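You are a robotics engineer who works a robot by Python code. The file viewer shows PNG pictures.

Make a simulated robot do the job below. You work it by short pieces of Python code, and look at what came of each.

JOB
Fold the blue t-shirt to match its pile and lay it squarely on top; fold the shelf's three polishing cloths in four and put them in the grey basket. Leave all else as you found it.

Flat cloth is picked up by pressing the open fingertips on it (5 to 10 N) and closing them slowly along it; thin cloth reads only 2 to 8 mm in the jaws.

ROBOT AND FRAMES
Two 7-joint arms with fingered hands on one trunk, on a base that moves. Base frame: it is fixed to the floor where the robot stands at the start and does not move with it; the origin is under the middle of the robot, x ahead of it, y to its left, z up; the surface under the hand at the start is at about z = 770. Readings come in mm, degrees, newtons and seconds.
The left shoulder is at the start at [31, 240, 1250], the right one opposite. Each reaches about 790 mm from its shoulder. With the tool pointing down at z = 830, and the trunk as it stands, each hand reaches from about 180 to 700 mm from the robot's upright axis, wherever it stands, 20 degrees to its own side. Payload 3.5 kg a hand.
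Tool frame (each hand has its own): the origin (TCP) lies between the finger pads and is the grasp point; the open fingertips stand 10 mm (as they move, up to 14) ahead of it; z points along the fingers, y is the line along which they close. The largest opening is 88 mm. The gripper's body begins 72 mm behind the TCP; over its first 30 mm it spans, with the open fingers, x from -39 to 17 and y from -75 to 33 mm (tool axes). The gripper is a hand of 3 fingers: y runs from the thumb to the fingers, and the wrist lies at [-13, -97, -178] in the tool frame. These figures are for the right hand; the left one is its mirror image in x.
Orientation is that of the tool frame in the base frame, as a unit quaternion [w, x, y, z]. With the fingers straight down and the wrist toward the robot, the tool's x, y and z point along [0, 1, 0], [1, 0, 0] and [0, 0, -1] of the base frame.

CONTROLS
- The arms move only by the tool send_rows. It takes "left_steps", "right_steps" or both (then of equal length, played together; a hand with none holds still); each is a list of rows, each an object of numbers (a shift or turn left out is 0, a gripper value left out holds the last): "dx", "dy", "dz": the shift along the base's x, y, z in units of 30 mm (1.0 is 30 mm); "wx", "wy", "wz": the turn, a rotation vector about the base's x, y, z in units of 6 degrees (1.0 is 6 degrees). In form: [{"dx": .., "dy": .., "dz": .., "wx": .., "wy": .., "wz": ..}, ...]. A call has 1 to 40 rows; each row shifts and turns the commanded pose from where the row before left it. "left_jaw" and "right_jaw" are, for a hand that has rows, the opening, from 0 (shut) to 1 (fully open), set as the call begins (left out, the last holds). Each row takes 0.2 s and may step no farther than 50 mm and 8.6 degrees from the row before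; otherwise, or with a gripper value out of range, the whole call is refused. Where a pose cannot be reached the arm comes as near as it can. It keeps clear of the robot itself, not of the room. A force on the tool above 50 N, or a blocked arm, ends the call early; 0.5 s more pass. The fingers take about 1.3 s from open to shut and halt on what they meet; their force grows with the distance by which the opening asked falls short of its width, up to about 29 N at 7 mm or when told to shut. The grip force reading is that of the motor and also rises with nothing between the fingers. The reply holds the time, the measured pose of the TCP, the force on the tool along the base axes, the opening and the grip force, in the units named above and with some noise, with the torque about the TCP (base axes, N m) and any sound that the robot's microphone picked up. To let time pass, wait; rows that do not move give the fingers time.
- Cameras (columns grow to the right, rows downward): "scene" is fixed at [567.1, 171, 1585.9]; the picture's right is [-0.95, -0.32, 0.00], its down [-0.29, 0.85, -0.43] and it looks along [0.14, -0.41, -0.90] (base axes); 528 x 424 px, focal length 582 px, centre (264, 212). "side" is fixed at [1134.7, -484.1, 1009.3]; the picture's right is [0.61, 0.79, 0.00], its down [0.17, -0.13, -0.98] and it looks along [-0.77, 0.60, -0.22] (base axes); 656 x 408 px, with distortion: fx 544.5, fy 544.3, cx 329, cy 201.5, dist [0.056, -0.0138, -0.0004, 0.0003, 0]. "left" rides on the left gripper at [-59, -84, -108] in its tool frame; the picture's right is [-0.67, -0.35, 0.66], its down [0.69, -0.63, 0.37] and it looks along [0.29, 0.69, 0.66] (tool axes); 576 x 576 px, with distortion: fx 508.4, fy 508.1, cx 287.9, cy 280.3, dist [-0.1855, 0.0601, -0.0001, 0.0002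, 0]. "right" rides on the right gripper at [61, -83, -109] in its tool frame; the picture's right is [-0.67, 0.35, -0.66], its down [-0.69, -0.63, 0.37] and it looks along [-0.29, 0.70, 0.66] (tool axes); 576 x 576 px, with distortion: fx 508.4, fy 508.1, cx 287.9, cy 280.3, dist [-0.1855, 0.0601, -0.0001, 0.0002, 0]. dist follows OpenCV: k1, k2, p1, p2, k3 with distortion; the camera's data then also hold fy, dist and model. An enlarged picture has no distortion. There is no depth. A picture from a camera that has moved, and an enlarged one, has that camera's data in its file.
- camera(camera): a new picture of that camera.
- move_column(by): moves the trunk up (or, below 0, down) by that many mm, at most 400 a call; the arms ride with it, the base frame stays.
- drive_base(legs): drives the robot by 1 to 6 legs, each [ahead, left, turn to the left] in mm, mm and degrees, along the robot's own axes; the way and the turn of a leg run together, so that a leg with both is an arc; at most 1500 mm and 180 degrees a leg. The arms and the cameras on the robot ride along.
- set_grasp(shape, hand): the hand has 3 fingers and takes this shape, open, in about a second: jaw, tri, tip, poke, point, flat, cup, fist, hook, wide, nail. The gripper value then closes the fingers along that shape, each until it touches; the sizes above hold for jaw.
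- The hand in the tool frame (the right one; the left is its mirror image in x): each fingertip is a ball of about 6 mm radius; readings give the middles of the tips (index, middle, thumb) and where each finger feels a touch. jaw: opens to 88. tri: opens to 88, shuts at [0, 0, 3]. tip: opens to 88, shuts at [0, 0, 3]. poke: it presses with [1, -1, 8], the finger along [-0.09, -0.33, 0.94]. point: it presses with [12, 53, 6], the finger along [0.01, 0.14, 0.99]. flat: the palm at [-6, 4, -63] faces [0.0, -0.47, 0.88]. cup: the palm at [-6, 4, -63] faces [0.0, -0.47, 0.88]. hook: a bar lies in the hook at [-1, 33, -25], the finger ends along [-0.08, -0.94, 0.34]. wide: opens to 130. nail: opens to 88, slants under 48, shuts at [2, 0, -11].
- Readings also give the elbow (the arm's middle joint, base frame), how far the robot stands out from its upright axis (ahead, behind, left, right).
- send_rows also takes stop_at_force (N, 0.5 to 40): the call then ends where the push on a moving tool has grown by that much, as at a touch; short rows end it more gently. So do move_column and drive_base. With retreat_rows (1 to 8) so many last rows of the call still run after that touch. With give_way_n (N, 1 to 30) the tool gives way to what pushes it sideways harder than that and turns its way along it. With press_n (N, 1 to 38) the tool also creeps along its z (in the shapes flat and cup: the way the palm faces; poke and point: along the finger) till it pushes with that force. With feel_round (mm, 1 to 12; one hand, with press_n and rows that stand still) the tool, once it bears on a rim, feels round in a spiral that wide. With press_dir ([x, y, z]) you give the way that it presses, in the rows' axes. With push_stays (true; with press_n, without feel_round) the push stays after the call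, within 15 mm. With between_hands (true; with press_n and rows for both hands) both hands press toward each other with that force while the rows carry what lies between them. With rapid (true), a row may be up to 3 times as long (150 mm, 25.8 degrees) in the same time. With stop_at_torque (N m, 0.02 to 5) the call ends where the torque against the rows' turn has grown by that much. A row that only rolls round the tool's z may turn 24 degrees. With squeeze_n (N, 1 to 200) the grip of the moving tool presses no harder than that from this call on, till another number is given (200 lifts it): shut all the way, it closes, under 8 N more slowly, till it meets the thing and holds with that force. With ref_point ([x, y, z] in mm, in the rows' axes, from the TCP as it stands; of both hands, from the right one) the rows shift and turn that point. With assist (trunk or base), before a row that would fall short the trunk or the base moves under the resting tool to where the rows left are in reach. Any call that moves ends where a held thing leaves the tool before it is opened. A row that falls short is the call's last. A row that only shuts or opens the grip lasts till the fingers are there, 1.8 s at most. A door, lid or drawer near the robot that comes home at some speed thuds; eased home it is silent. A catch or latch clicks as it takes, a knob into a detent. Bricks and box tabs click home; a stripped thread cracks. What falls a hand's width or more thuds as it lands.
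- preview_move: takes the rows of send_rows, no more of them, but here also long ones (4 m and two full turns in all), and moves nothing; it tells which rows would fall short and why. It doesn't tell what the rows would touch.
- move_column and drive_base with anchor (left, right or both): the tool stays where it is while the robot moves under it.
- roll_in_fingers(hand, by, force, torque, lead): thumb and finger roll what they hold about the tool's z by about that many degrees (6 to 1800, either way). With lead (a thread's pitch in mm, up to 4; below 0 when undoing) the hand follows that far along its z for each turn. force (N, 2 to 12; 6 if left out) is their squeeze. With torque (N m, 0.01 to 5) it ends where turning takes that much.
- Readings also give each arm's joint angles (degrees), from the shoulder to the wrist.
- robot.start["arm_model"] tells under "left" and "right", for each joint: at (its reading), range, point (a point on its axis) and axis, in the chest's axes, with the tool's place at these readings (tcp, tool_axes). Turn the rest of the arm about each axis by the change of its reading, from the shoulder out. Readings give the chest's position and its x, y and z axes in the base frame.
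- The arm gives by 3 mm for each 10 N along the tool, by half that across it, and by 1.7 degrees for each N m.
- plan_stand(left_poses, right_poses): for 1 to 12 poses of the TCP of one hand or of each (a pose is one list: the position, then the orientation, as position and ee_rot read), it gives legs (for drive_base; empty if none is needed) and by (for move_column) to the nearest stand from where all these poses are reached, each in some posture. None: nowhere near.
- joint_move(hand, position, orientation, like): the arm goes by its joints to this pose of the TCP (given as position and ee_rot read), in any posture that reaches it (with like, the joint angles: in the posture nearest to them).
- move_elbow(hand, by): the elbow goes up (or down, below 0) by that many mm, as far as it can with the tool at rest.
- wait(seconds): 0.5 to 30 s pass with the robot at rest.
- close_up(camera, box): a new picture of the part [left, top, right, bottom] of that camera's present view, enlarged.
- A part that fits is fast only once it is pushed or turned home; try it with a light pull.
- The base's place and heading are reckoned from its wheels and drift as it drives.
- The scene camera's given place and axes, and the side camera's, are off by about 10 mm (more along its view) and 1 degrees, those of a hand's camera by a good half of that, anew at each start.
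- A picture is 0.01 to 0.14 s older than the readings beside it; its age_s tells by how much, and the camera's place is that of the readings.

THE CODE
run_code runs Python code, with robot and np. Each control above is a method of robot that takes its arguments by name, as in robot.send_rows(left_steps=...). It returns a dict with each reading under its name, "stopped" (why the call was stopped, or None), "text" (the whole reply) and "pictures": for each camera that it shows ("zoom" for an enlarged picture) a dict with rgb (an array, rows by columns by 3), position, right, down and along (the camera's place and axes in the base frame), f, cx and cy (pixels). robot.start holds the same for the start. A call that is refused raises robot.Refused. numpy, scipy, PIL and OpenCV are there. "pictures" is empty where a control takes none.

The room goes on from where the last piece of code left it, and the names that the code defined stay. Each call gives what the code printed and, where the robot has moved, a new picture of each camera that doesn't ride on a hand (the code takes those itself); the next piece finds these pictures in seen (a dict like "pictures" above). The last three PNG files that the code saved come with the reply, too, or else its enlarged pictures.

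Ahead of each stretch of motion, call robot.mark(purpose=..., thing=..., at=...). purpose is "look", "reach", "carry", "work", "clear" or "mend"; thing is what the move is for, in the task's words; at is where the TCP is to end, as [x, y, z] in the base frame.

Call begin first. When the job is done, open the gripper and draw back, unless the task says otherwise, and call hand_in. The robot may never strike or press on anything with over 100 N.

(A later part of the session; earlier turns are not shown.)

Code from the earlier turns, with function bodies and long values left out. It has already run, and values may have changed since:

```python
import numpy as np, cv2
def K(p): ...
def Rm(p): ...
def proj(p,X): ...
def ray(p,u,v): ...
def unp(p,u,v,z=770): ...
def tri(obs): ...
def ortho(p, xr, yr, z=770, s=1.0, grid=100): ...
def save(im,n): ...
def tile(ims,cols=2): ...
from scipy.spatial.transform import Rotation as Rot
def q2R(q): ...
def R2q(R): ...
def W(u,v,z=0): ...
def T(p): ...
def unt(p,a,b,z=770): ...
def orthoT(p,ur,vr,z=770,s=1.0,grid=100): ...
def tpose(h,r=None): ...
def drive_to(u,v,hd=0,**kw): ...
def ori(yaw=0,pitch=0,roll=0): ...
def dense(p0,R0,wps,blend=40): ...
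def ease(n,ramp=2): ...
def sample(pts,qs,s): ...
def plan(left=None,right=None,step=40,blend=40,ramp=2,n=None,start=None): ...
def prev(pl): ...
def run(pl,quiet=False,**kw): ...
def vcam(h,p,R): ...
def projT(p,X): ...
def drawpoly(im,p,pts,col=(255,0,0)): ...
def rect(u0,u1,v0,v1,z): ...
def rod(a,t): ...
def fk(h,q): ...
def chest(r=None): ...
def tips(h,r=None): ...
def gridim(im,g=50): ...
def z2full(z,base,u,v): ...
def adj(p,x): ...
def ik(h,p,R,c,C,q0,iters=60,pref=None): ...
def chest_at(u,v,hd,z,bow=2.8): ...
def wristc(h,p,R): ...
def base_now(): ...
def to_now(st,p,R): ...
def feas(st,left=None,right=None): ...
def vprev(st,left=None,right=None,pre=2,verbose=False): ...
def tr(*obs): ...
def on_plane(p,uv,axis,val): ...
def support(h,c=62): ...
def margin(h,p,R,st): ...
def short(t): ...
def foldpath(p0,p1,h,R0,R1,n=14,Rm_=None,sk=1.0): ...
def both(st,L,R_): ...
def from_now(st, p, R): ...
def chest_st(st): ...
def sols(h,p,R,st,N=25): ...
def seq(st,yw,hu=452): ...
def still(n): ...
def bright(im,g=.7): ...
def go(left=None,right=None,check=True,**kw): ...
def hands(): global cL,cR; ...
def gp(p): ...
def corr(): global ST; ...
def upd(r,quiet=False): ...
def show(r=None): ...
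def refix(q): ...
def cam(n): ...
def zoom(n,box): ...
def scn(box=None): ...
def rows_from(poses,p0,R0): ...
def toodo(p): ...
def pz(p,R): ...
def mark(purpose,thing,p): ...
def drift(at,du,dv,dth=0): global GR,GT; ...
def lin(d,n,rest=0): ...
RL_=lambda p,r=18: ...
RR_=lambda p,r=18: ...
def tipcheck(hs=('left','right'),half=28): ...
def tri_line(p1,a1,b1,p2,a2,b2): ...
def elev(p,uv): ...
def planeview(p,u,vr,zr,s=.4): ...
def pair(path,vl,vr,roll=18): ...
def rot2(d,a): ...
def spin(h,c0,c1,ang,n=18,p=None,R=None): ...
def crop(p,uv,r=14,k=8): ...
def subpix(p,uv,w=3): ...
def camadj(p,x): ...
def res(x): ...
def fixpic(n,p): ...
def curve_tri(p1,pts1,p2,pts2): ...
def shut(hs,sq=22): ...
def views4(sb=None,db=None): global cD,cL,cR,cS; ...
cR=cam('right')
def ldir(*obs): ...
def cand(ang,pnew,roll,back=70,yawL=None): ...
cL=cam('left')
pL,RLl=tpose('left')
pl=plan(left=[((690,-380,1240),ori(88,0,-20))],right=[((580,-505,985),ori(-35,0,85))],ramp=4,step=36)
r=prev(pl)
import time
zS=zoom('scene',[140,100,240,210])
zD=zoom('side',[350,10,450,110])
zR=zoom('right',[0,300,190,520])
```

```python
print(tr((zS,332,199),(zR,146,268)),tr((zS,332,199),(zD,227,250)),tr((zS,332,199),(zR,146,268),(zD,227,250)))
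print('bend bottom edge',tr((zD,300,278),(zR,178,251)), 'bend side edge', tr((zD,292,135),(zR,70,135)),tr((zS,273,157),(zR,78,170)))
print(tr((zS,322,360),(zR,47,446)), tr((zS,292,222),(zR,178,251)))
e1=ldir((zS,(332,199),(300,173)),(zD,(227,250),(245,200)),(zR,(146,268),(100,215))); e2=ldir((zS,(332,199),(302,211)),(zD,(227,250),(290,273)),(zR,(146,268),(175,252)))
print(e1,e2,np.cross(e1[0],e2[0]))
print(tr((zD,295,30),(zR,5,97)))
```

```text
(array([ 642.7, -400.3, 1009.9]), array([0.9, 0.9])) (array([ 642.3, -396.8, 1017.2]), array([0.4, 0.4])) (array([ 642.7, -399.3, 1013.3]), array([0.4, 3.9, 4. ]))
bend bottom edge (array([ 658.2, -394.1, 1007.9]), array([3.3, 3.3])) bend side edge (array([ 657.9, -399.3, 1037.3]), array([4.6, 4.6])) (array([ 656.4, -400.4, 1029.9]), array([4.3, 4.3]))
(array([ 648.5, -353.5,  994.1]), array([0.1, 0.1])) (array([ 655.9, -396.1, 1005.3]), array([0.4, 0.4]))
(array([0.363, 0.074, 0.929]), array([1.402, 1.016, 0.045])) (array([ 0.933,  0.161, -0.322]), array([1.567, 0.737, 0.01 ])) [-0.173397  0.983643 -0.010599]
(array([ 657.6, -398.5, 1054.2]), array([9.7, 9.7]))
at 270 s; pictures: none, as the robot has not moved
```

```python
zS3=zoom('scene',[150,150,240,250]); zL=zoom('left',[300,450,576,576]); cD=cam('side'); cR=cam('right')
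print(T(zL['position']), projT(zL,[(643,-400,1010),(657,-399,1035),(657,-399,1100)]))
print('lobe tip', tr((cD,386,138),(cR,254,341)))
im=zR['rgb']
for q in [(167,505),(310,405),(450,285),(576,215)]:
    print(q,[on_plane(zR,q,0,u).round() for u in (660,675,690)])
save(bright(tile([gridim(zS3['rgb']),gridim(zL['rgb'])]),.6),'a.png')
```

```text
[ 707.52784823 -461.97986489 1363.15904652] [[165.05682262 581.74408354]
 [182.1191809  545.5728454 ]
 [121.67294763 514.65921656]]
lobe tip (array([ 687. , -475.9,  958.7]), array([5.7, 5.7]))
(167, 505) [array([ 660., -346.,  965.]), array([ 675., -332.,  959.]), array([ 690., -317.,  952.])]
(310, 405) [array([ 660., -384.,  963.]), array([ 675., -372.,  957.]), array([ 690., -360.,  950.])]
(450, 285) [array([ 660., -423.,  965.]), array([ 675., -414.,  959.]), array([ 690., -405.,  952.])]
(576, 215) [array([ 660., -451.,  960.]), array([ 675., -444.,  954.]), array([ 690., -437.,  947.])]
at 270 s; pictures: a.png
```

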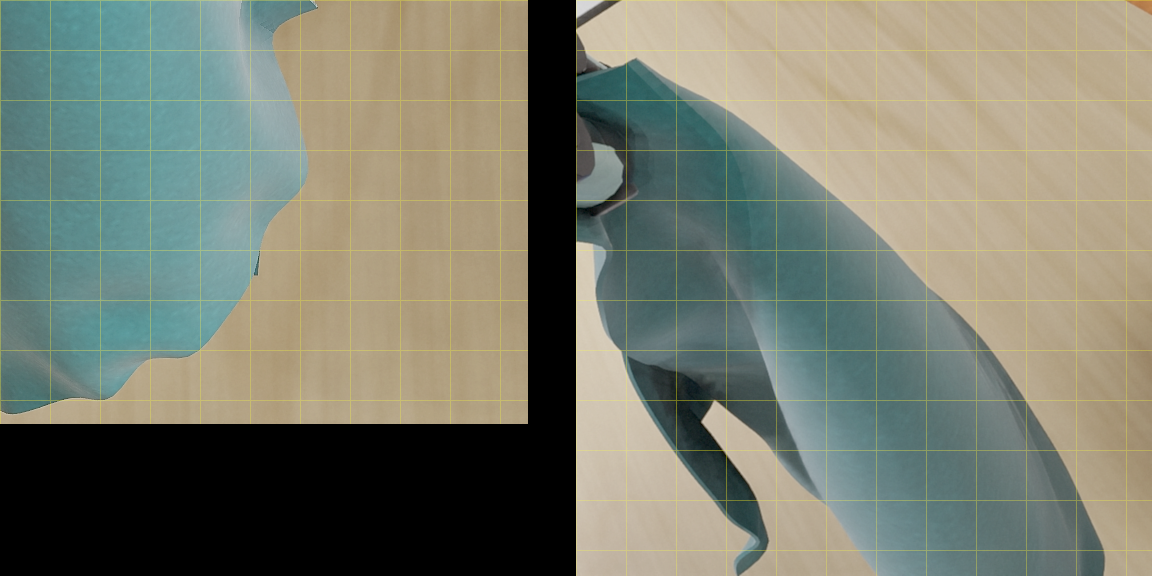

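```python
Rg=ori(-32,0,85); g=np.array([658,-386,1022.]); pre=g-60*Rg.apply([0,0,1])
pl=plan(right=[(pre,Rg),(g,Rg)],step=24,blend=20,ramp=3); r=prev(pl)
if 'every row' in r['text']:
    mark('reach','teal polishing cloth',g)
    run(pl,right_jaw=0.37)
    views4(); zS=zoom('scene',[140,80,280,210]); zL=zoom('left',[300,450,576,576])
    save(bright(tile([zS['rgb'],cR['rgb'],zL['rgb']],3),.7),'h.png')
```

```text
10 rows: every row is in reach
right fingertips at the last pose, as now bent (base frame): [[770.0, -99.0, 1027.0], [770.0, -100.0, 1013.0], [709.0, -92.0, 1022.0]]
t 272.5 stopped: None
  left p [ 689.7 -379.6 1240.3] ypr [ 87.9  -0.1 -19.7] F [ 3.4 -3.9 -0.1] w 0.0 gf 29.3 elb [ 398. -342. 1544.] q [156, 26, -146, 98, 151, -81, 173]
  right p [ 658.1 -385.2 1021.5] ypr [-32.2  -0.2  85. ] F [-4.8  0.5  2.8] w 33.5 gf 0.2 elb [ 317. -714.  968.] q [17, -3, -50, 96, -40, -47, 157]
  base [ 207. -514.] -1.6 chest [ 191. -515. 1254.] trav [-329.0, 126.0]
at 273 s; pictures: scene, side, h.png
```

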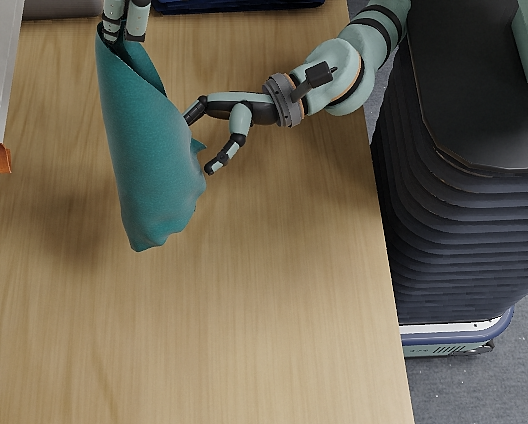

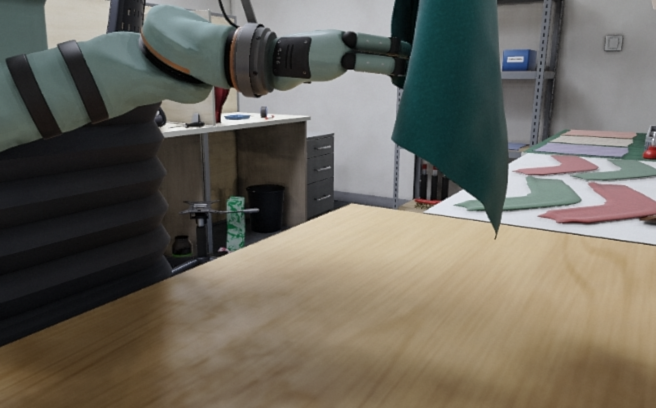

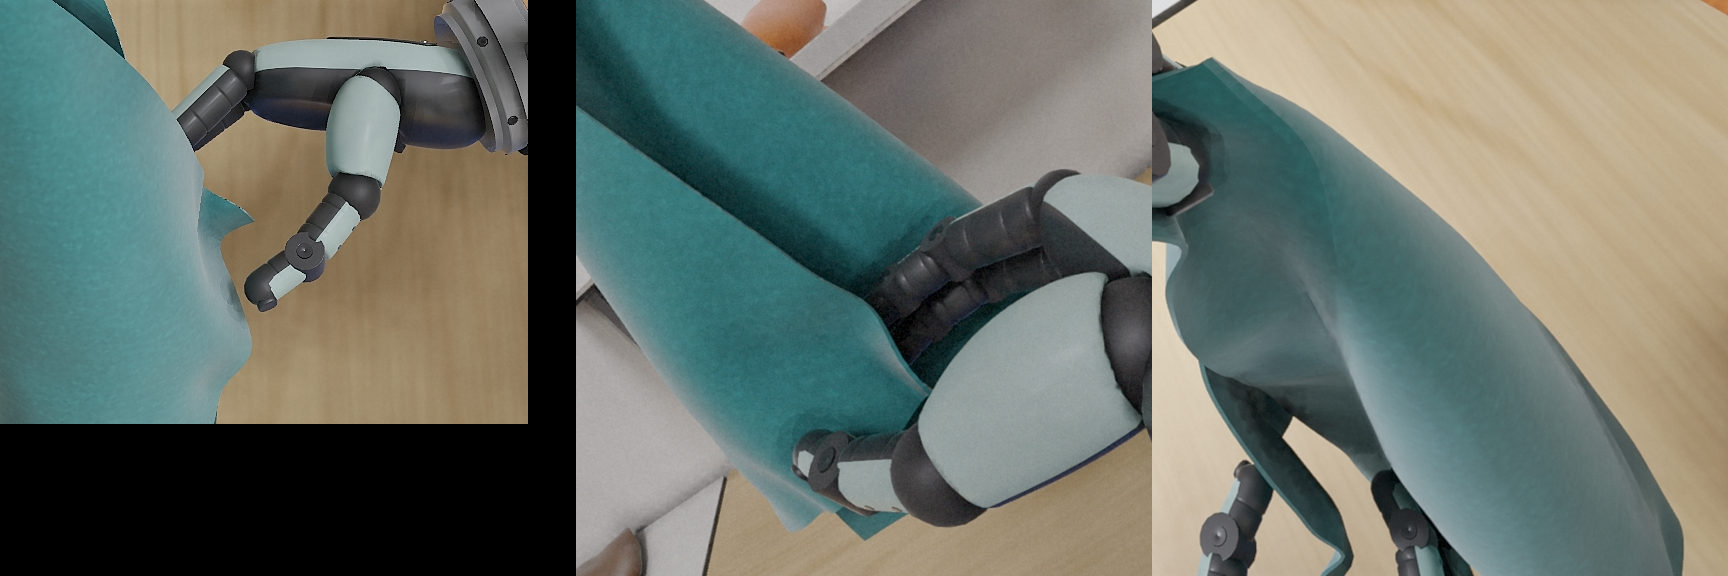

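```python
g=np.array([658,-385,1023.]); 
pl=plan(right=[(g,ori(-28,0,112))],step=42,ramp=1); r=prev(pl)
if 'every row' in r['text']:
    run(pl,quiet=True,right_jaw=0.28); shut(['right'],25)
pl=plan(left=[((665,-345,1190),ori(40,0,-15)),((620,-375,1110),ori(0,0,-10))],right=[((620,-500,1050),ori(-15,0,80)),((620,-600,1110),ori(0,0,35))],step=36,ramp=3); r=prev(pl)
zS=zoom('scene',[140,80,280,210]); zL=zoom('left',[300,450,576,576]); cR=cam('right')
save(bright(tile([zS['rgb'],cR['rgb'],zL['rgb']],3),.7),'h.png')
```

```text
5 rows: right hand would fall short: row 3, 4, 5 (row 3: the arm would meet the robot's body; short by 1.0 mm and 7.0 degrees; another posture of the arm reaches the last pose; with assist the robot looks for a place from which the rows are in reach)
right fingertips at the last pose, as now bent (base frame): [[762.0, -99.0, 1029.0], [762.0, -94.0, 1016.0], [717.0, -95.0, 1024.0]]
17 rows: every row is in reach
left fingertips at the last pose, as now bent (base frame): [[709.0, -110.0, 1107.0], [693.0, -99.0, 1109.0], [699.0, -109.0, 1106.0]]
right fingertips at the last pose, as now bent (base frame): [[812.0, -295.0, 1111.0], [817.0, -306.0, 1103.0], [773.0, -318.0, 1109.0]]
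at 273 s; pictures: scene, side, h.png
```

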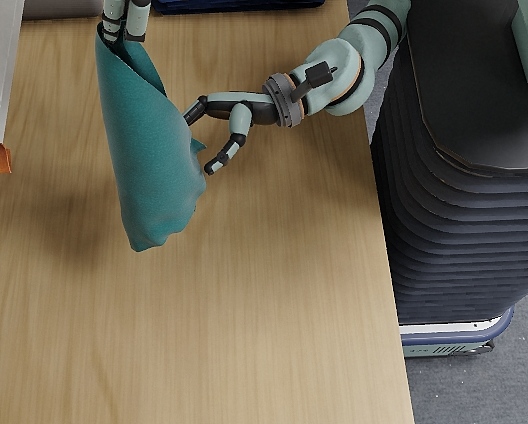

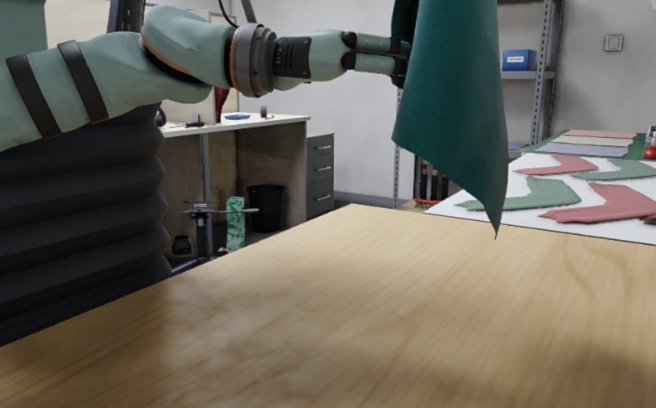

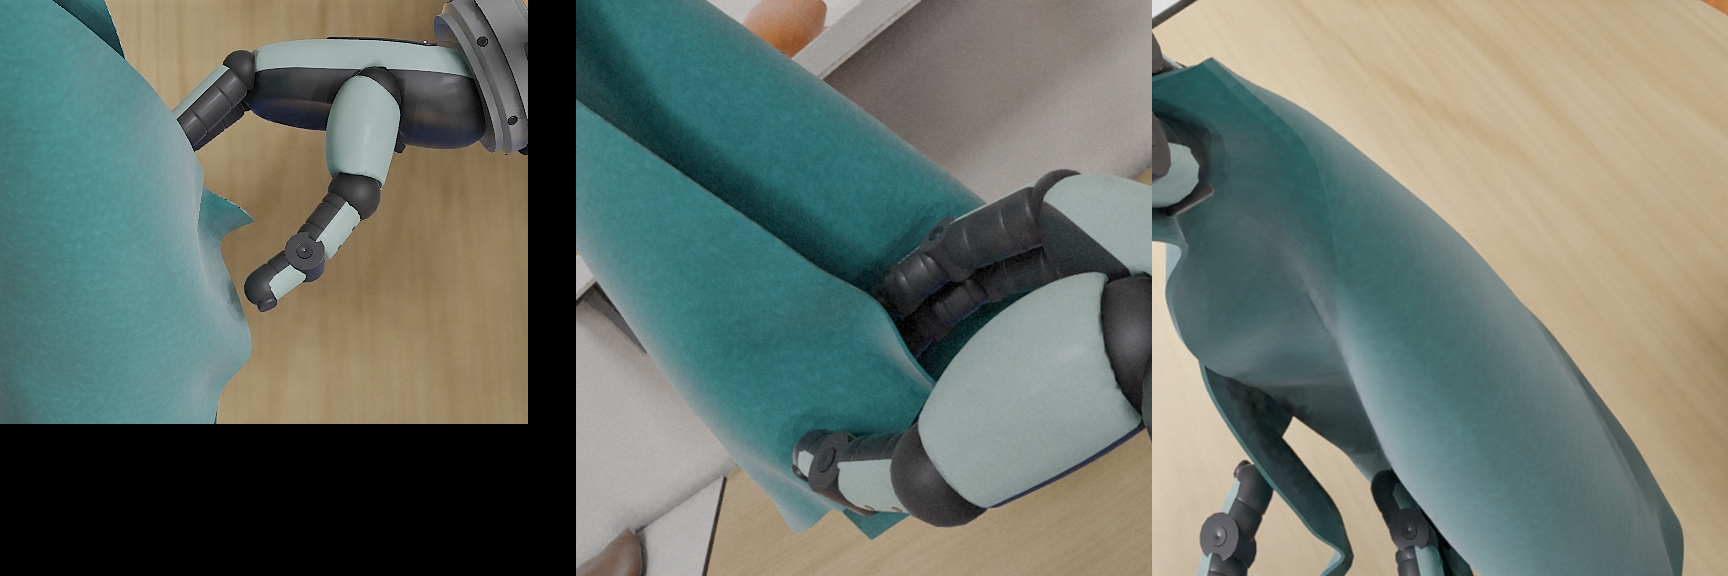

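```python
show()
shut(['right'],25)
pl=plan(left=[((665,-345,1190),ori(40,0,-15)),((620,-375,1110),ori(0,0,-10))],right=[((620,-500,1050),ori(-15,0,65)),((620,-600,1110),ori(0,0,18))],step=36,ramp=3); r=prev(pl)
zS=zoom('scene',[140,80,280,210]); zL=zoom('left',[300,450,576,576]); cR=cam('right')
save(bright(tile([zS['rgb'],cR['rgb'],zL['rgb']],3),.7),'h.png')
```

```text
t 272.5 stopped: None
  left p [ 689.7 -379.6 1240.3] ypr [ 87.9  -0.1 -19.7] F [ 3.4 -3.9 -0.1] w 0.0 gf 29.3 elb [ 398. -342. 1544.] q [156, 26, -146, 98, 151, -81, 173]
  right p [ 658.1 -385.2 1021.5] ypr [-32.2  -0.2  85. ] F [-4.8  0.5  2.8] w 33.5 gf 0.2 elb [ 317. -714.  968.] q [17, -3, -50, 96, -40, -47, 157]
  base [ 207. -514.] -1.6 chest [ 191. -515. 1254.] trav [-329.0, 126.0]
right w 0.0 gf 8.7 [[6.4, 0.8, 2.1], [-9.5, -0.2, 4.7], [0.1, -9.4, 3.1]] t 274.8
17 rows: every row is in reach
left fingertips at the last pose, as now bent (base frame): [[709.0, -110.0, 1107.0], [693.0, -99.0, 1109.0], [699.0, -109.0, 1106.0]]
right fingertips at the last pose, as now bent (base frame): [[793.0, -304.0, 1109.0], [798.0, -317.0, 1102.0], [786.0, -313.0, 1106.0]]
at 275 s; pictures: scene, side, h.png
```

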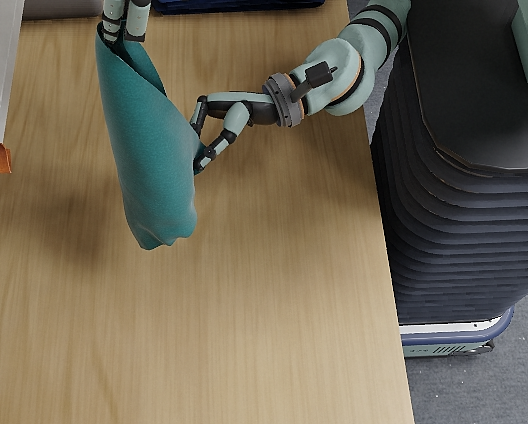

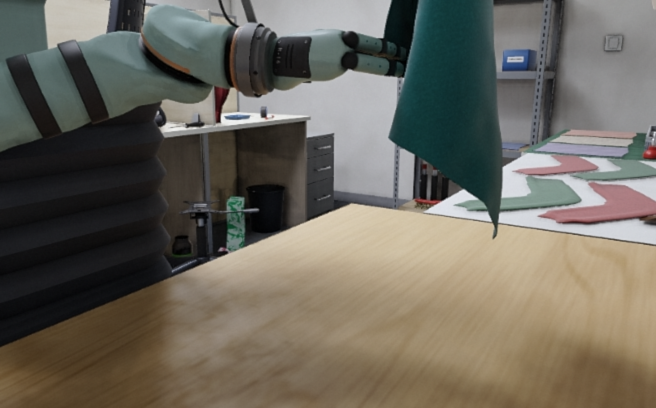

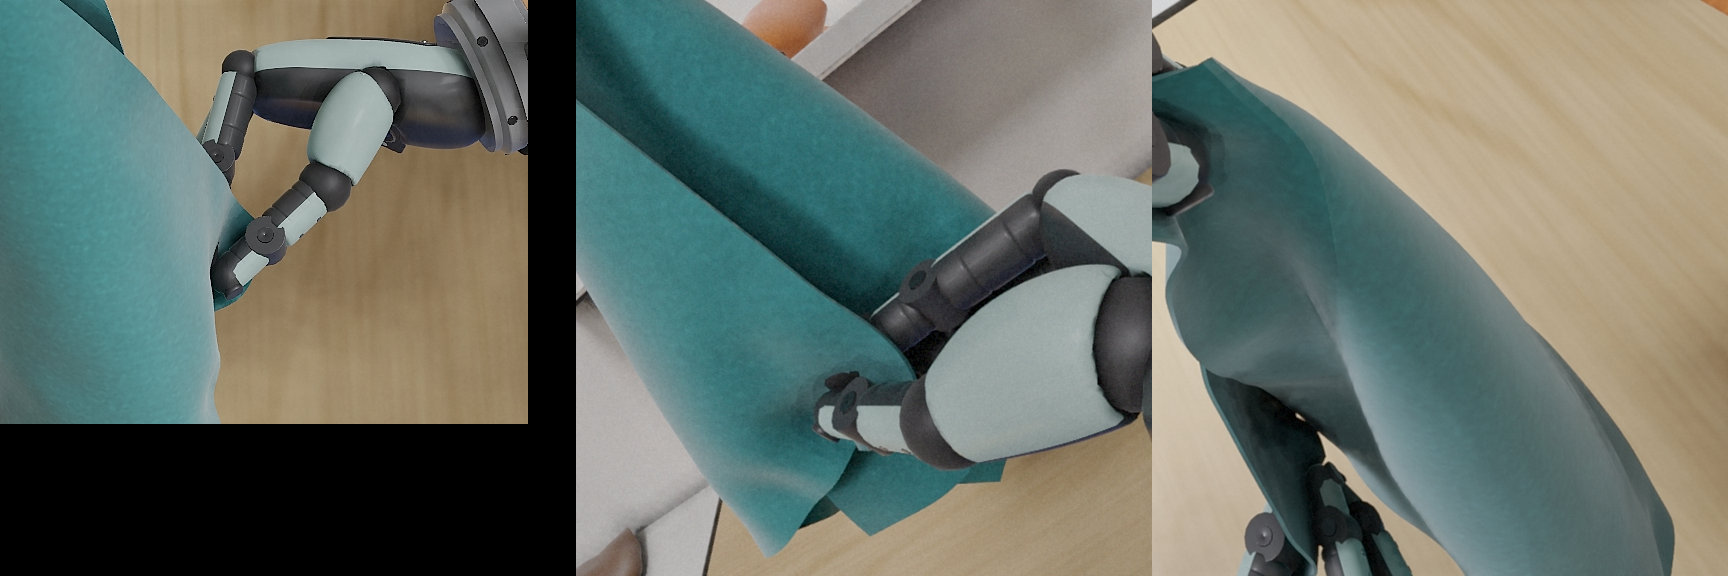

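```python
mark('work','teal polishing cloth',(620,-600,1110))
run({k:still(2)+v+still(3) for k,v in pl.items()})
time.sleep(2)
views4()
```

```text
t 279.6 stopped: None
  left p [ 620.2 -375.  1110. ] ypr [  0.3   0.1 -10.1] F [ 0.8 -3.1 -1.9] w 0.0 gf 28.9 elb [ 437. -103. 1438.] q [125, 71, -122, 136, 71, -56, 126]
  right p [ 620.6 -600.7 1110.1] ypr [ 0.2 -0.  17.9] F [-2.7  2.5 -0.4] w 0.0 gf 24.6 elb [ 470. -939. 1197.] q [62, 52, -47, 132, 84, -104, 120]
  base [ 207. -514.] -1.6 chest [ 192. -515. 1254.] trav [-329.0, 126.0]
at 282 s; pictures: scene, side, h.png
```

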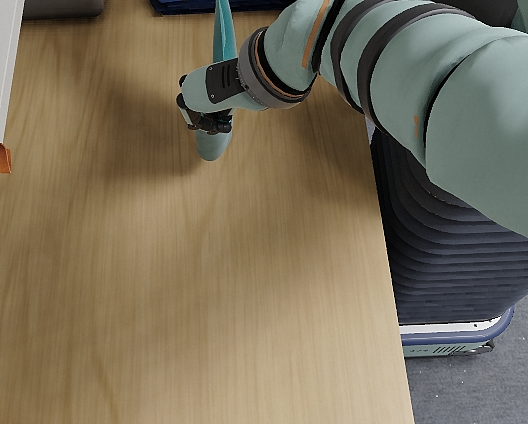

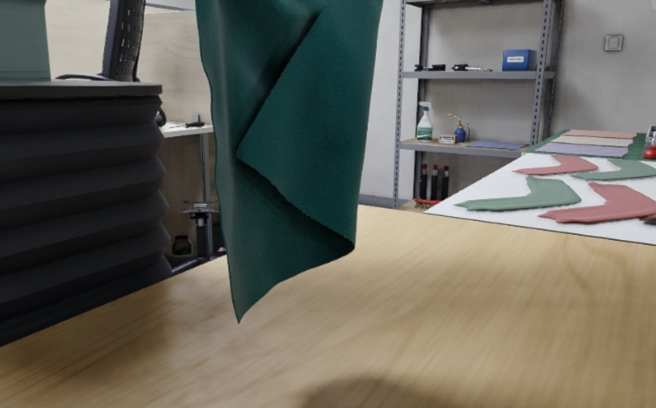

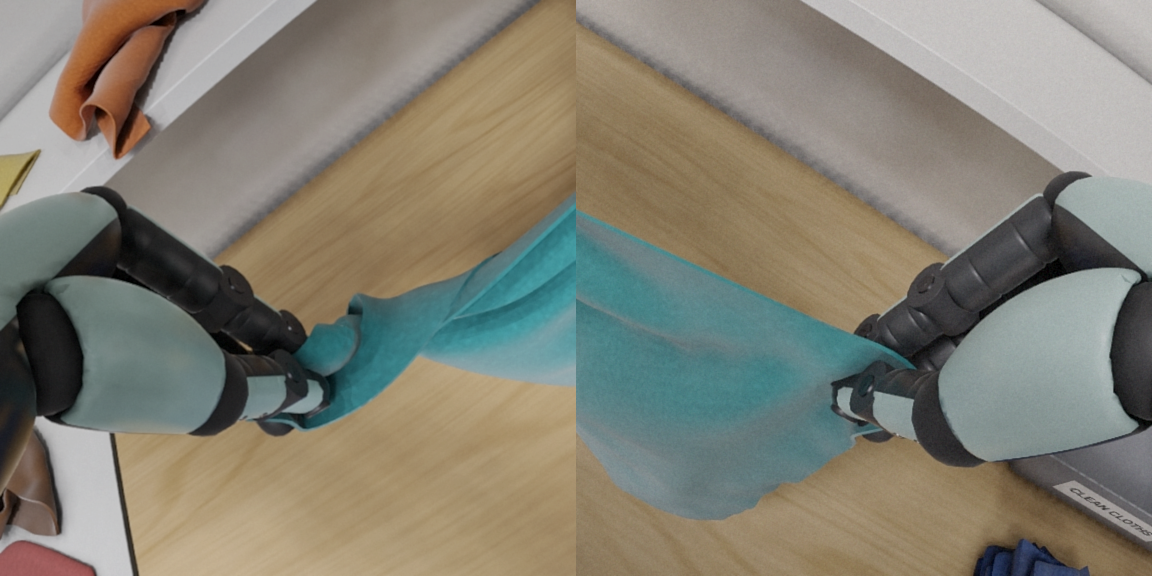

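```python
for yr,rr,pr in [(88,-80,(690,-470,1222)),(80,-70,(690,-470,1222)),(88,-95,(690,-470,1222)),(70,-80,(690,-470,1222)),(100,-80,(690,-470,1222))]:
    pl=plan(left=[((600,-400,1060),ori(0,0,-50)),((612,-440,1020),ori(0,0,-95))],right=[((660,-560,1190),ori(yr/2,8,-20)),(pr,ori(yr,10,rr))],step=40,ramp=3); print(yr,rr); r=prev(pl)
print({k:v for k,v in r.items() if k not in('pictures','text')})
```

```text
88 -80
23 rows: every row is in reach
left fingertips at the last pose, as now bent (base frame): [[727.0, -169.0, 1027.0], [716.0, -170.0, 1011.0], [719.0, -172.0, 1021.0]]
right fingertips at the last pose, as now bent (base frame): [[805.0, -160.0, 1215.0], [808.0, -163.0, 1231.0], [806.0, -164.0, 1221.0]]
80 -70
21 rows: every row is in reach
left fingertips at the last pose, as now bent (base frame): [[727.0, -169.0, 1027.0], [716.0, -169.0, 1011.0], [719.0, -172.0, 1021.0]]
right fingertips at the last pose, as now bent (base frame): [[805.0, -161.0, 1215.0], [809.0, -164.0, 1231.0], [806.0, -165.0, 1221.0]]
88 -95
24 rows: every row is in reach
left fingertips at the last pose, as now bent (base frame): [[727.0, -169.0, 1027.0], [716.0, -170.0, 1011.0], [719.0, -172.0, 1021.0]]
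right fingertips at the last pose, as now bent (base frame): [[807.0, -159.0, 1216.0], [806.0, -165.0, 1231.0], [806.0, -164.0, 1221.0]]
70 -80
21 rows: every row is in reach
left fingertips at the last pose, as now bent (base frame): [[727.0, -169.0, 1027.0], [716.0, -169.0, 1011.0], [719.0, -172.0, 1021.0]]
right fingertips at the last pose, as now bent (base frame): [[806.0, -160.0, 1215.0], [807.0, -165.0, 1231.0], [805.0, -164.0, 1221.0]]
100 -80
24 rows: every row is in reach
left fingertips at the last pose, as now bent (base frame): [[727.0, -169.0, 1027.0], [716.0, -170.0, 1011.0], [719.0, -172.0, 1021.0]]
right fingertips at the last pose, as now bent (base frame): [[804.0, -159.0, 1215.0], [807.0, -163.0, 1231.0], [806.0, -163.0, 1221.0]]
{'stopped': None, 'every row is in reach': '', 'left fingertips at the last pose, as now bent (base frame)': [[727.0, -169.0, 1027.0], [716.0, -170.0, 1011.0], [719.0, -172.0, 1021.0]], 'right fingertips at the last pose, as now bent (base frame)': [[804.0, -159.0, 1215.0], [807.0, -163.0, 1231.0], [806.0, -163.0, 1221.0]]}
at 282 s; pictures: scene, side
```

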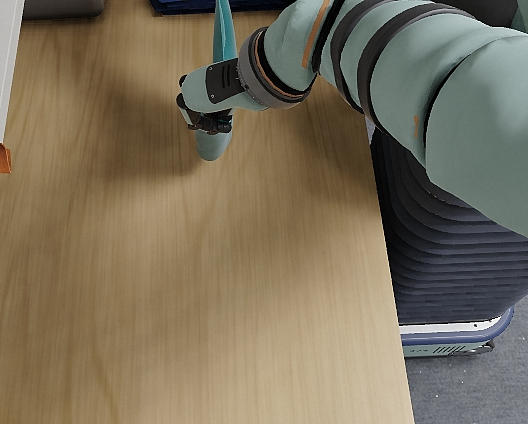

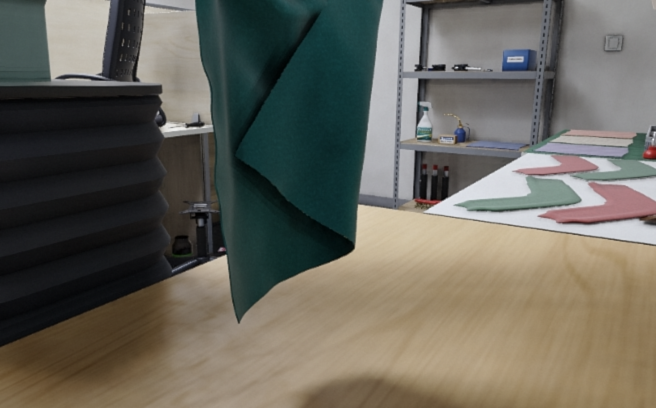

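```python
pl=plan(left=[((600,-390,1070),ori(0,0,-50)),((612,-420,1035),ori(0,0,-95))],right=[((660,-550,1200),ori(44,8,-20)),((690,-450,1235),ori(88,10,-85))],step=42,ramp=3); r=prev(pl)
if 'every row' in r['text']:
    mark('mend','teal polishing cloth',(612,-420,1035))
    run(pl)
    pl=plan(left=[((600,-335,990),ori(0,0,-100))],right=[((690,-450,1262),ori(88,10,-85))],step=25); r=prev(pl)
    if 'every row' in r['text']:
        run({k:still(2)+v+still(3) for k,v in pl.items()},left_jaw=0.5,squeeze_n=200)
time.sleep(3)
views4()
```

```text
22 rows: every row is in reach
left fingertips at the last pose, as now bent (base frame): [[718.0, -151.0, 1042.0], [708.0, -151.0, 1026.0], [711.0, -153.0, 1036.0]]
right fingertips at the last pose, as now bent (base frame): [[797.0, -141.0, 1228.0], [798.0, -145.0, 1245.0], [797.0, -145.0, 1234.0]]
t 287.2 stopped: None
  left p [ 612.  -420.9 1035. ] ypr [ -0.1  -0.2 -94.7] F [ 1.3 -2.7  1.3] w 0.0 gf 28.9 elb [ 293.  -64. 1045.] q [8, 48, -33, 114, -17, 14, 145]
  right p [ 689.4 -449.9 1235.4] ypr [ 87.8   9.9 -84.9] F [ 1.5  2.5 -0.7] w 0.0 gf 25.0 elb [ 537. -819. 1252.] q [84, 33, -66, 120, 36, -82, 8]
  base [ 207. -514.] -1.6 chest [ 191. -514. 1254.] trav [-329.0, 126.0]
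6 rows: every row is in reach
left fingertips at the last pose, as now bent (base frame): [[671.0, -77.0, 997.0], [661.0, -80.0, 981.0], [665.0, -80.0, 991.0]]
right fingertips at the last pose, as now bent (base frame): [[797.0, -140.0, 1255.0], [799.0, -145.0, 1271.0], [796.0, -144.0, 1261.0]]
t 290.2 stopped: None
  left p [ 599.9 -334.7  989.5] ypr [  0.3   0.2 -99.9] F [ 0.6 -5.7  1.7] w 44.1 gf 0.1 elb [ 251.  -59. 1044.] q [-2, 49, -26, 101, -18, 40, 134]
  right p [ 690.1 -449.8 1261.9] ypr [ 88.3  10.1 -84.8] F [ 2.5  1.4 -0.5] w 0.0 gf 28.5 elb [ 538. -819. 1270.] q [86, 34, -64, 120, 40, -82, 6]
  base [ 207. -514.] -1.6 chest [ 191. -514. 1254.] trav [-329.0, 126.0]
at 293 s; pictures: scene, side, h.png
```

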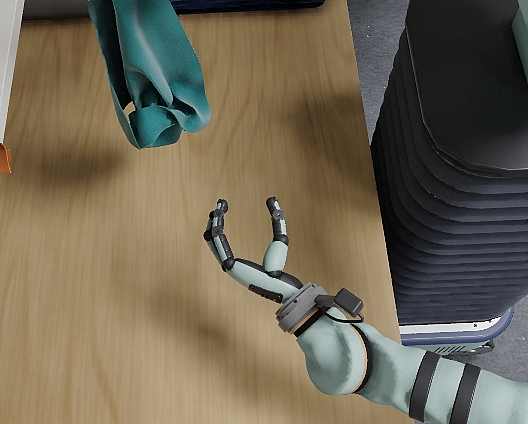

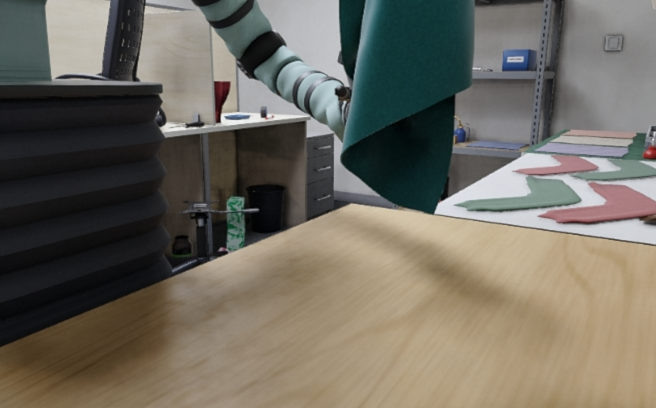

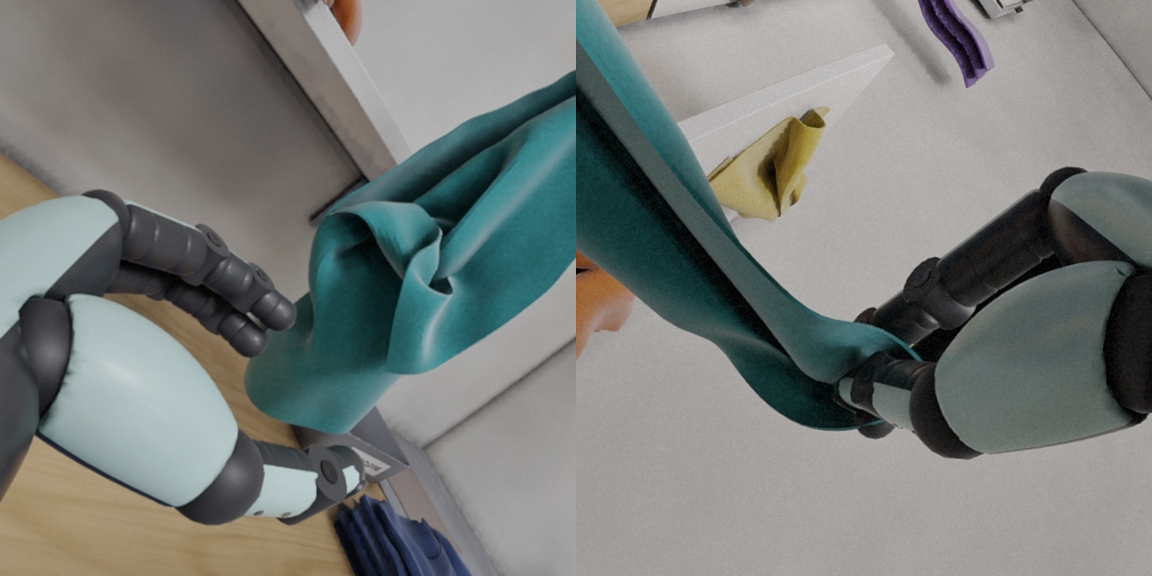

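```python
zS=zoom('scene',[80,40,230,165]); zL=zoom('left',[280,150,520,400]); zD=zoom('side',[310,0,500,230])
save(bright(tile([gridim(zS['rgb']),gridim(zL['rgb'])]),.65),'a.png'); save(bright(zD['rgb'],.5),'b.png')
```

```text
at 294 s; pictures: a.png, b.png
```

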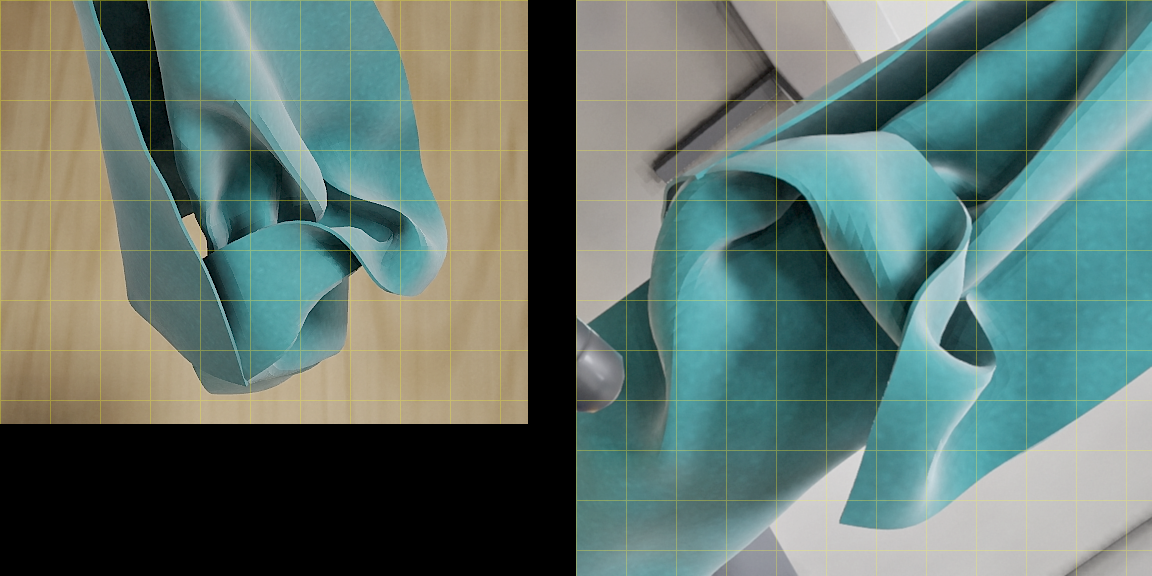

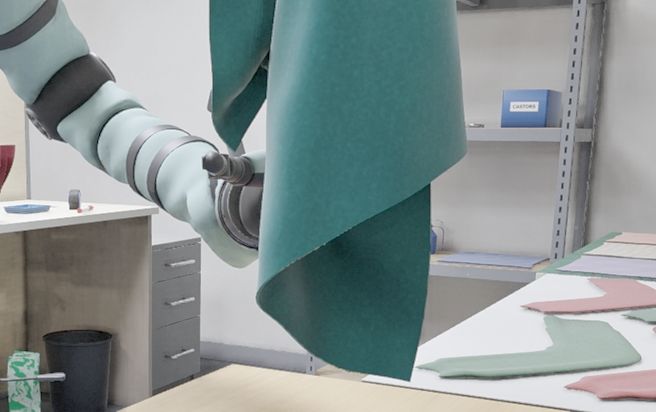

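```python
print('A?',tr((zL,263,522),(zD,232,150)), tr((zL,263,522),(zS,410,293)), tr((zL,263,522),(zS,390,235)),tr((zS,390,235),(zD,232,150)))
print('C?',tr((zL,125,175),(zS,247,385)))
cL=cam('left');cS=cam('scene');cR=cam('right')
print('bottom',tr((zD,412,381),(cL,250,365)),tr((zD,412,381),(zS,210,392)),tr((zD,258,295),(cL,345,432)),tr((zD,258,295),(zS,345,350)), tr((zD,467,152),(zS,128,298)))
def epi(p1,uv,p2,im,col=(255,0,0)):
    o=T(p1['position']); r=T(ray(p1,*uv)); r/=np.linalg.norm(r)
    X=o+r*np.arange(80,900,10)[:,None]; X=X[(X[:,0]>560)&(X[:,0]<800)&(X[:,2]>830)&(X[:,2]<1280)]
    for x,q in zip(X,projT(p2,X)): cv2.circle(im,(int(q[0]),int(q[1])),2,col,-1)
im=bright(zS['rgb'],.65).copy()
for uv,c in [((263,522),(255,0,0)),((418,368),(255,255,0)),((392,220),(0,0,255)),((310,135),(255,0,255)),((390,297),(0,255,0))]: epi(zL,uv,zS,im,c)
zL3=zoom('left',[370,200,480,380])
save(tile([cv2.resize(im,None,fx=1.4,fy=1.4),bright(zL3['rgb'],.65)]),'a.png')
print(T(cL['position']))
```

```text
A? (array([ 620.3, -403.1, 1005. ]), array([0.6, 0.6])) (array([ 651.7, -449.7,  997. ]), array([4.8, 4.8])) (array([ 662. , -475.5,  994.5]), array([1.4, 1.4])) (array([ 658.7, -469.6, 1004.7]), array([3.9, 3.9]))
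C? (array([ 709.1, -394.9, 1023. ]), array([0.2, 0.2]))
bottom (array([ 748. , -489.6,  911.1]), array([2.2, 2.2])) (array([ 745.2, -465.3,  906.7]), array([2.5, 2.5])) (array([ 677.7, -508.1,  945.1]), array([8.9, 8.9])) (array([ 678.6, -466.3,  938.3]), array([10.4, 10.4])) (array([ 756.2, -445.5, 1005. ]), array([0.7, 0.7]))
[ 518.70387163 -215.84246577 1030.93656832]
at 294 s; pictures: a.png
```

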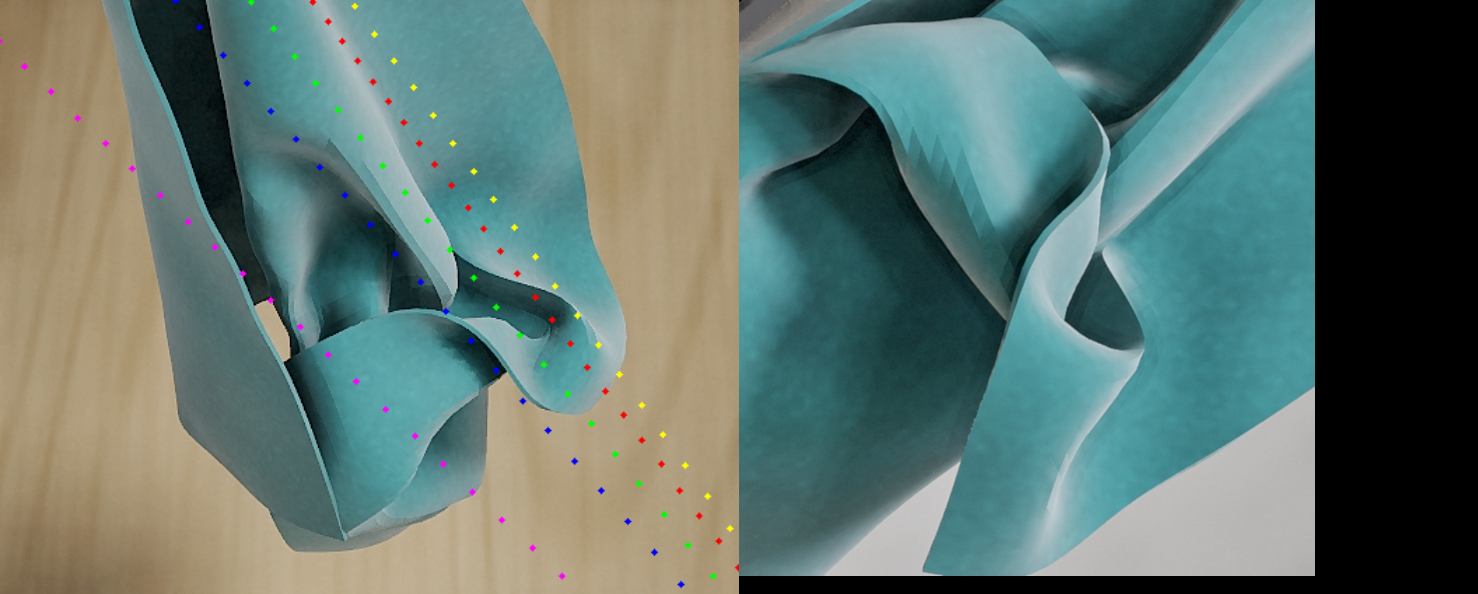

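```python
zS=zoom('scene',[105,85,195,160]); zL=zoom('left',[295,165,405,275])
save(bright(tile([gridim(zS['rgb']),gridim(zL['rgb'])]),.6),'a.png')
print(projT(zS,(709,-395,1023)),projT(zL,(709,-395,1023)))
```

```text
[[264.87808909 385.96490598]] [[187.52641194 308.91283977]]
at 294 s; pictures: a.png
```

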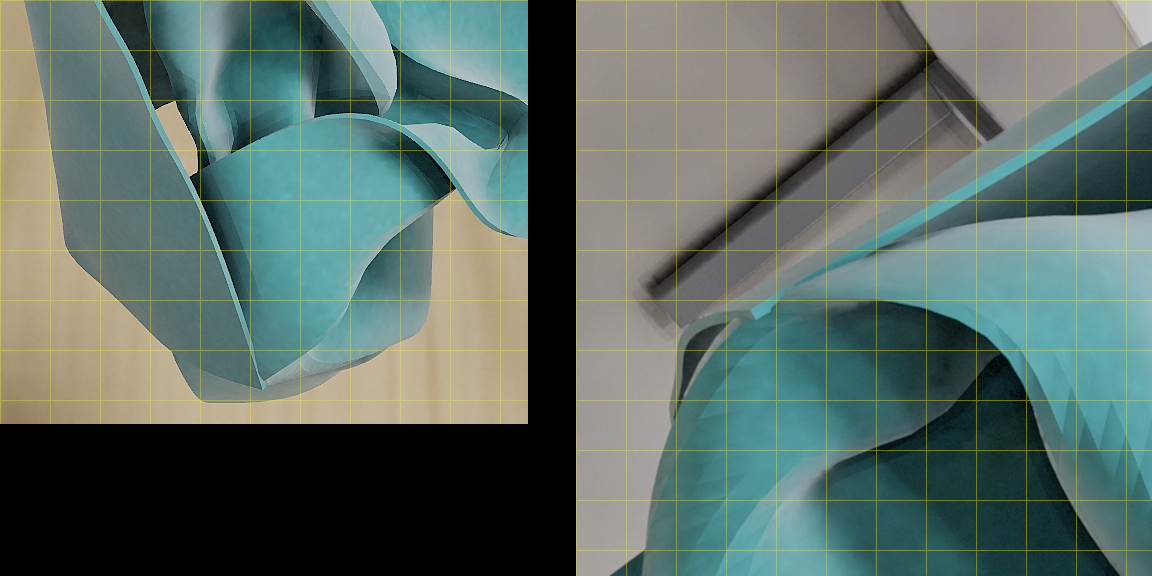

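```python
zS=zoom('scene',[70,20,220,160]); zL=zoom('left',[300,60,576,330])
save(bright(tile([gridim(zS['rgb']),gridim(zL['rgb'])]),.6),'a.png')
```

```text
at 294 s; pictures: a.png
```

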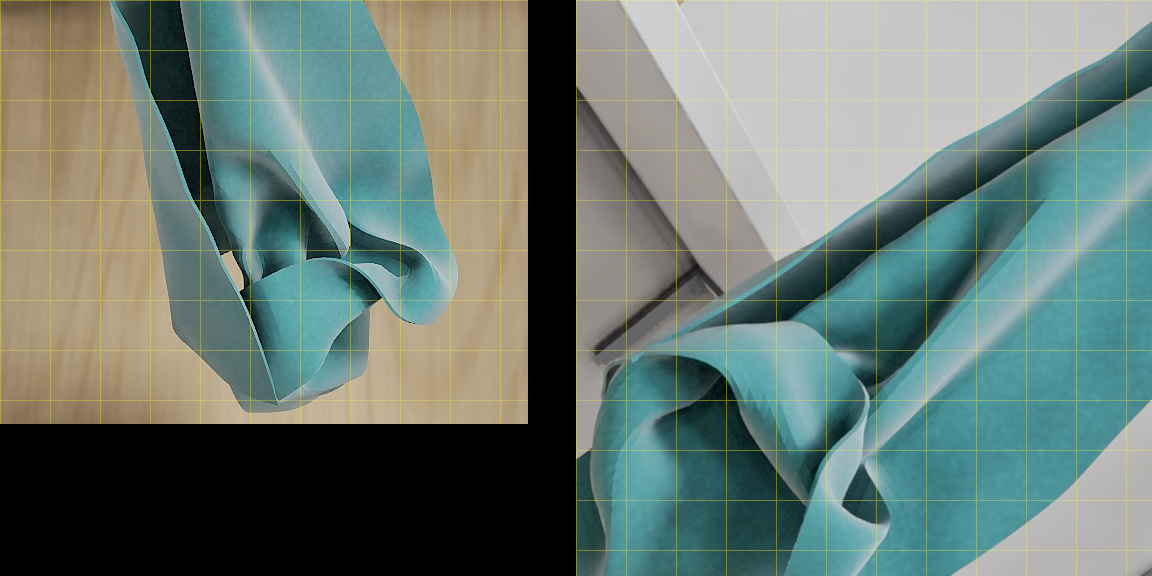

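```python
def ctri(p1,pts1,p2,poly):
    poly=np.array(poly,float); t=np.linspace(0,len(poly)-1,200); P=np.c_[np.interp(t,range(len(poly)),poly[:,0]),np.interp(t,range(len(poly)),poly[:,1])]
    out=[]
    for a in pts1:
        res=[tr((p1,*a),(p2,*b)) for b in P]; k=int(np.argmin([r[1][0] for r in res])); print(a,res[k][0],res[k][1][0],P[k].round()); out.append(res[k][0])
    return np.array(out)
print('edge BC'); E=ctri(zS,[(277,402),(262,345),(240,290),(218,245),(190,190),(165,120),(135,55)],zL,[(58,360),(120,325),(200,272),(260,232),(320,190),(370,150),(440,115),(490,78),(576,25)])
print('rim'); Rm=ctri(zS,[(245,288),(275,272),(305,260),(335,259),(365,272),(390,300),(415,322)],zL,[(100,338),(160,326),(225,322),(260,352),(290,392),(285,415),(255,445),(232,510),(210,576)])
print('inner ridge'); ctri(zS,[(215,200),(203,130),(190,60)],zL,[(215,318),(280,260),(350,215),(450,155),(576,88)])
```

```text
edge BC
(277, 402) [ 710.2 -396.2 1022.4] 0.0 [ 58. 360.]
(262, 345) [ 710.1 -401.8 1053.5] 0.0 [159. 299.]
(240, 290) [ 713.  -407.9 1080.2] 0.0 [242. 244.]
(218, 245) [ 717.1 -413.8 1099.2] 0.0 [297. 206.]
(190, 190) [ 721.3 -418.6 1124. ] 0.0 [367. 152.]
(165, 120) [ 724.4 -428.  1148.5] 0.0 [442. 114.]
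(135, 55) [ 728.5 -434.1 1172.4] 0.1 [507.  68.]
rim
(245, 288) [ 716.3 -424.3 1058.2] 0.1 [192. 324.]
(275, 272) [ 703.7 -425.4 1065.7] 0.0 [238. 333.]
(305, 260) [ 692.5 -429.7 1066.5] 0.1 [268. 362.]
(335, 259) [ 681.7 -430.1 1065.3] 0.1 [287. 388.]
(365, 272) [ 674.  -441.2 1041.1] 0.0 [242. 481.]
(390, 300) [ 664.5 -428.8 1039.3] 0.0 [240. 486.]
(415, 322) [ 655.6 -421.8 1033.8] 0.0 [232. 510.]
inner ridge
Traceback (most recent call last):
  File "code123", line 5, in ctri
    res=[tr((p1,*a),(p2,*b)) for b in P]; k=int(np.argmin([r[1][0] for r in res])); print(a,res[k][0],res[k][1][0],P[k].round()); out.append(res[k][0])
         ~~^^^^^^^^^^^^^^^^^
  File "code17", line 3, in tr
    X,e=tri(obs); return T(X).round(1),np.round(e,1)
        ~~~^^^^^
  File "code2", line 27, in tri
    r=ray(p,u,v);M=np.eye(3)-np.outer(r,r);A+=M;b+=M@np.array(p['position'])
  File "code2", line 21, in ray
    r=np.array([x,y,1])@Rm(p); return r/np.linalg.norm(r)
                        ~~^^^
TypeError: 'numpy.ndarray' object is not callable
at 294 s; pictures: none, as the robot has not moved
```

```python
import linecache,re
rim=Rm
src=''.join(linecache.getlines('code2')); print([l for l in src.split('\n') if 'def Rm' in l])
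for l in src.split('\n'):
    if l.startswith('def Rm'): exec(l,globals())
print(callable(Rm))
names=set()
for i in range(1,130):
    s=''.join(linecache.getlines(f'code{i}')); names|=set(re.findall(r'^def (\w+)',s,re.M))
print(sorted(names)); print('not callable:',[n for n in names if not callable(globals().get(n))])
print('inner ridge'); _=ctri(zS,[(215,200),(203,130),(190,60)],zL,[(215,318),(280,260),(350,215),(450,155),(576,88)])
```

```text
["def Rm(p): return np.array([p['right'],p['down'],p['along']],float)"]
True
['K', 'R2q', 'Rm', 'T', 'W', 'adj', 'base_now', 'both', 'bright', 'cam', 'camadj', 'cand', 'chest', 'chest_at', 'chest_st', 'corr', 'crop', 'ctri', 'curve_tri', 'dense', 'drawpoly', 'drift', 'drive_to', 'ease', 'elev', 'epi', 'feas', 'fixpic', 'fk', 'foldpath', 'from_now', 'go', 'gp', 'gridim', 'hands', 'ik', 'ldir', 'lin', 'margin', 'mark', 'on_plane', 'ori', 'ortho', 'orthoT', 'pair', 'plan', 'planeview', 'prev', 'proj', 'projT', 'pz', 'q2R', 'ray', 'rect', 'refix', 'res', 'rod', 'rot2', 'rows_from', 'run', 'sample', 'save', 'scn', 'seq', 'short', 'show', 'shut', 'sols', 'spin', 'still', 'subpix', 'support', 'tile', 'tipcheck', 'tips', 'to_now', 'toodo', 'tpose', 'tr', 'tri', 'tri_line', 'unp', 'unt', 'upd', 'vcam', 'views4', 'vprev', 'wristc', 'z2full', 'zoom']
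not callable: []
inner ridge
(215, 200) [ 717.6 -429.4 1104.3] 0.0 [327. 230.]
(203, 130) [ 714.5 -432.3 1137.7] 0.0 [435. 164.]
(190, 60) [ 712.8 -437.5 1165.3] 0.0 [528. 114.]
at 294 s; pictures: none, as the robot has not moved
```

```python
def oriT(az,el,tilt):
    a,e,t=np.radians([az,el,tilt]); d=np.array([np.cos(e)*np.cos(a),np.cos(e)*np.sin(a),-np.sin(e)])
    rt=np.array([np.sin(a),-np.cos(a),0]); up=np.cross(rt,d); th=np.cos(t)*up+np.sin(t)*rt
    y=-th; return Rot.from_matrix(np.c_[np.cross(y,d),y,d])
print(np.degrees((oriT(0,5,80)*tpose('right')[1].inv()).magnitude()))
def pv(left=None,right=None,**kw):
    pl=plan(left=left,right=right,**kw); import io,contextlib
    b=io.StringIO()
    with contextlib.redirect_stdout(b): r=prev(pl)
    print(b.getvalue().split('\n')[0][:420]); return pl if 'every row' in r['text'] else None
gl=(716,-416,1045)
for az,el in [(90,25),(70,25),(55,25)]:
    print(az,el)
    pv(right=[((660,-560,1180),oriT(az/2,15,70)),((560,-630,1100),oriT(az,el,55)),((500,-630,1040),oriT(az,el,55))],blend=0)
    pv(right=[((660,-560,1180),oriT(az/2,15,70)),((560,-630,1100),oriT(az,el,55)),((500,-630,1040),oriT(az,el,55)),((650,-630,920),oriT(az,el,45)),((500,-630,805),oriT(az,el,5))],blend=0)
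pv(left=[((690,-370,1085),ori(25,0,-82)),(gl,ori(25,0,-82)),((560,-370,1100),ori(0,0,-15)),((500,-370,1040),ori(0,0,-15)),((650,-370,920),ori(0,0,-15)),((500,-370,800),ori(0,-33,-15))],blend=0)
```

```text
2.588236212748506
90 25
19 rows: every row is in reach
29 rows: every row is in reach
70 25
16 rows: every row is in reach
27 rows: every row is in reach
55 25
15 rows: every row is in reach
25 rows: every row is in reach
30 rows: left hand would fall short: row 15, 16, 17, 18, 19 (row 15: joint 4 at its end (1 is at the shoulder); short by 4.0 mm and 2.0 degrees; another posture of the arm reaches the last pose; with assist the robot looks for a place from which the rows are in reach)
at 294 s; pictures: scene, side
```

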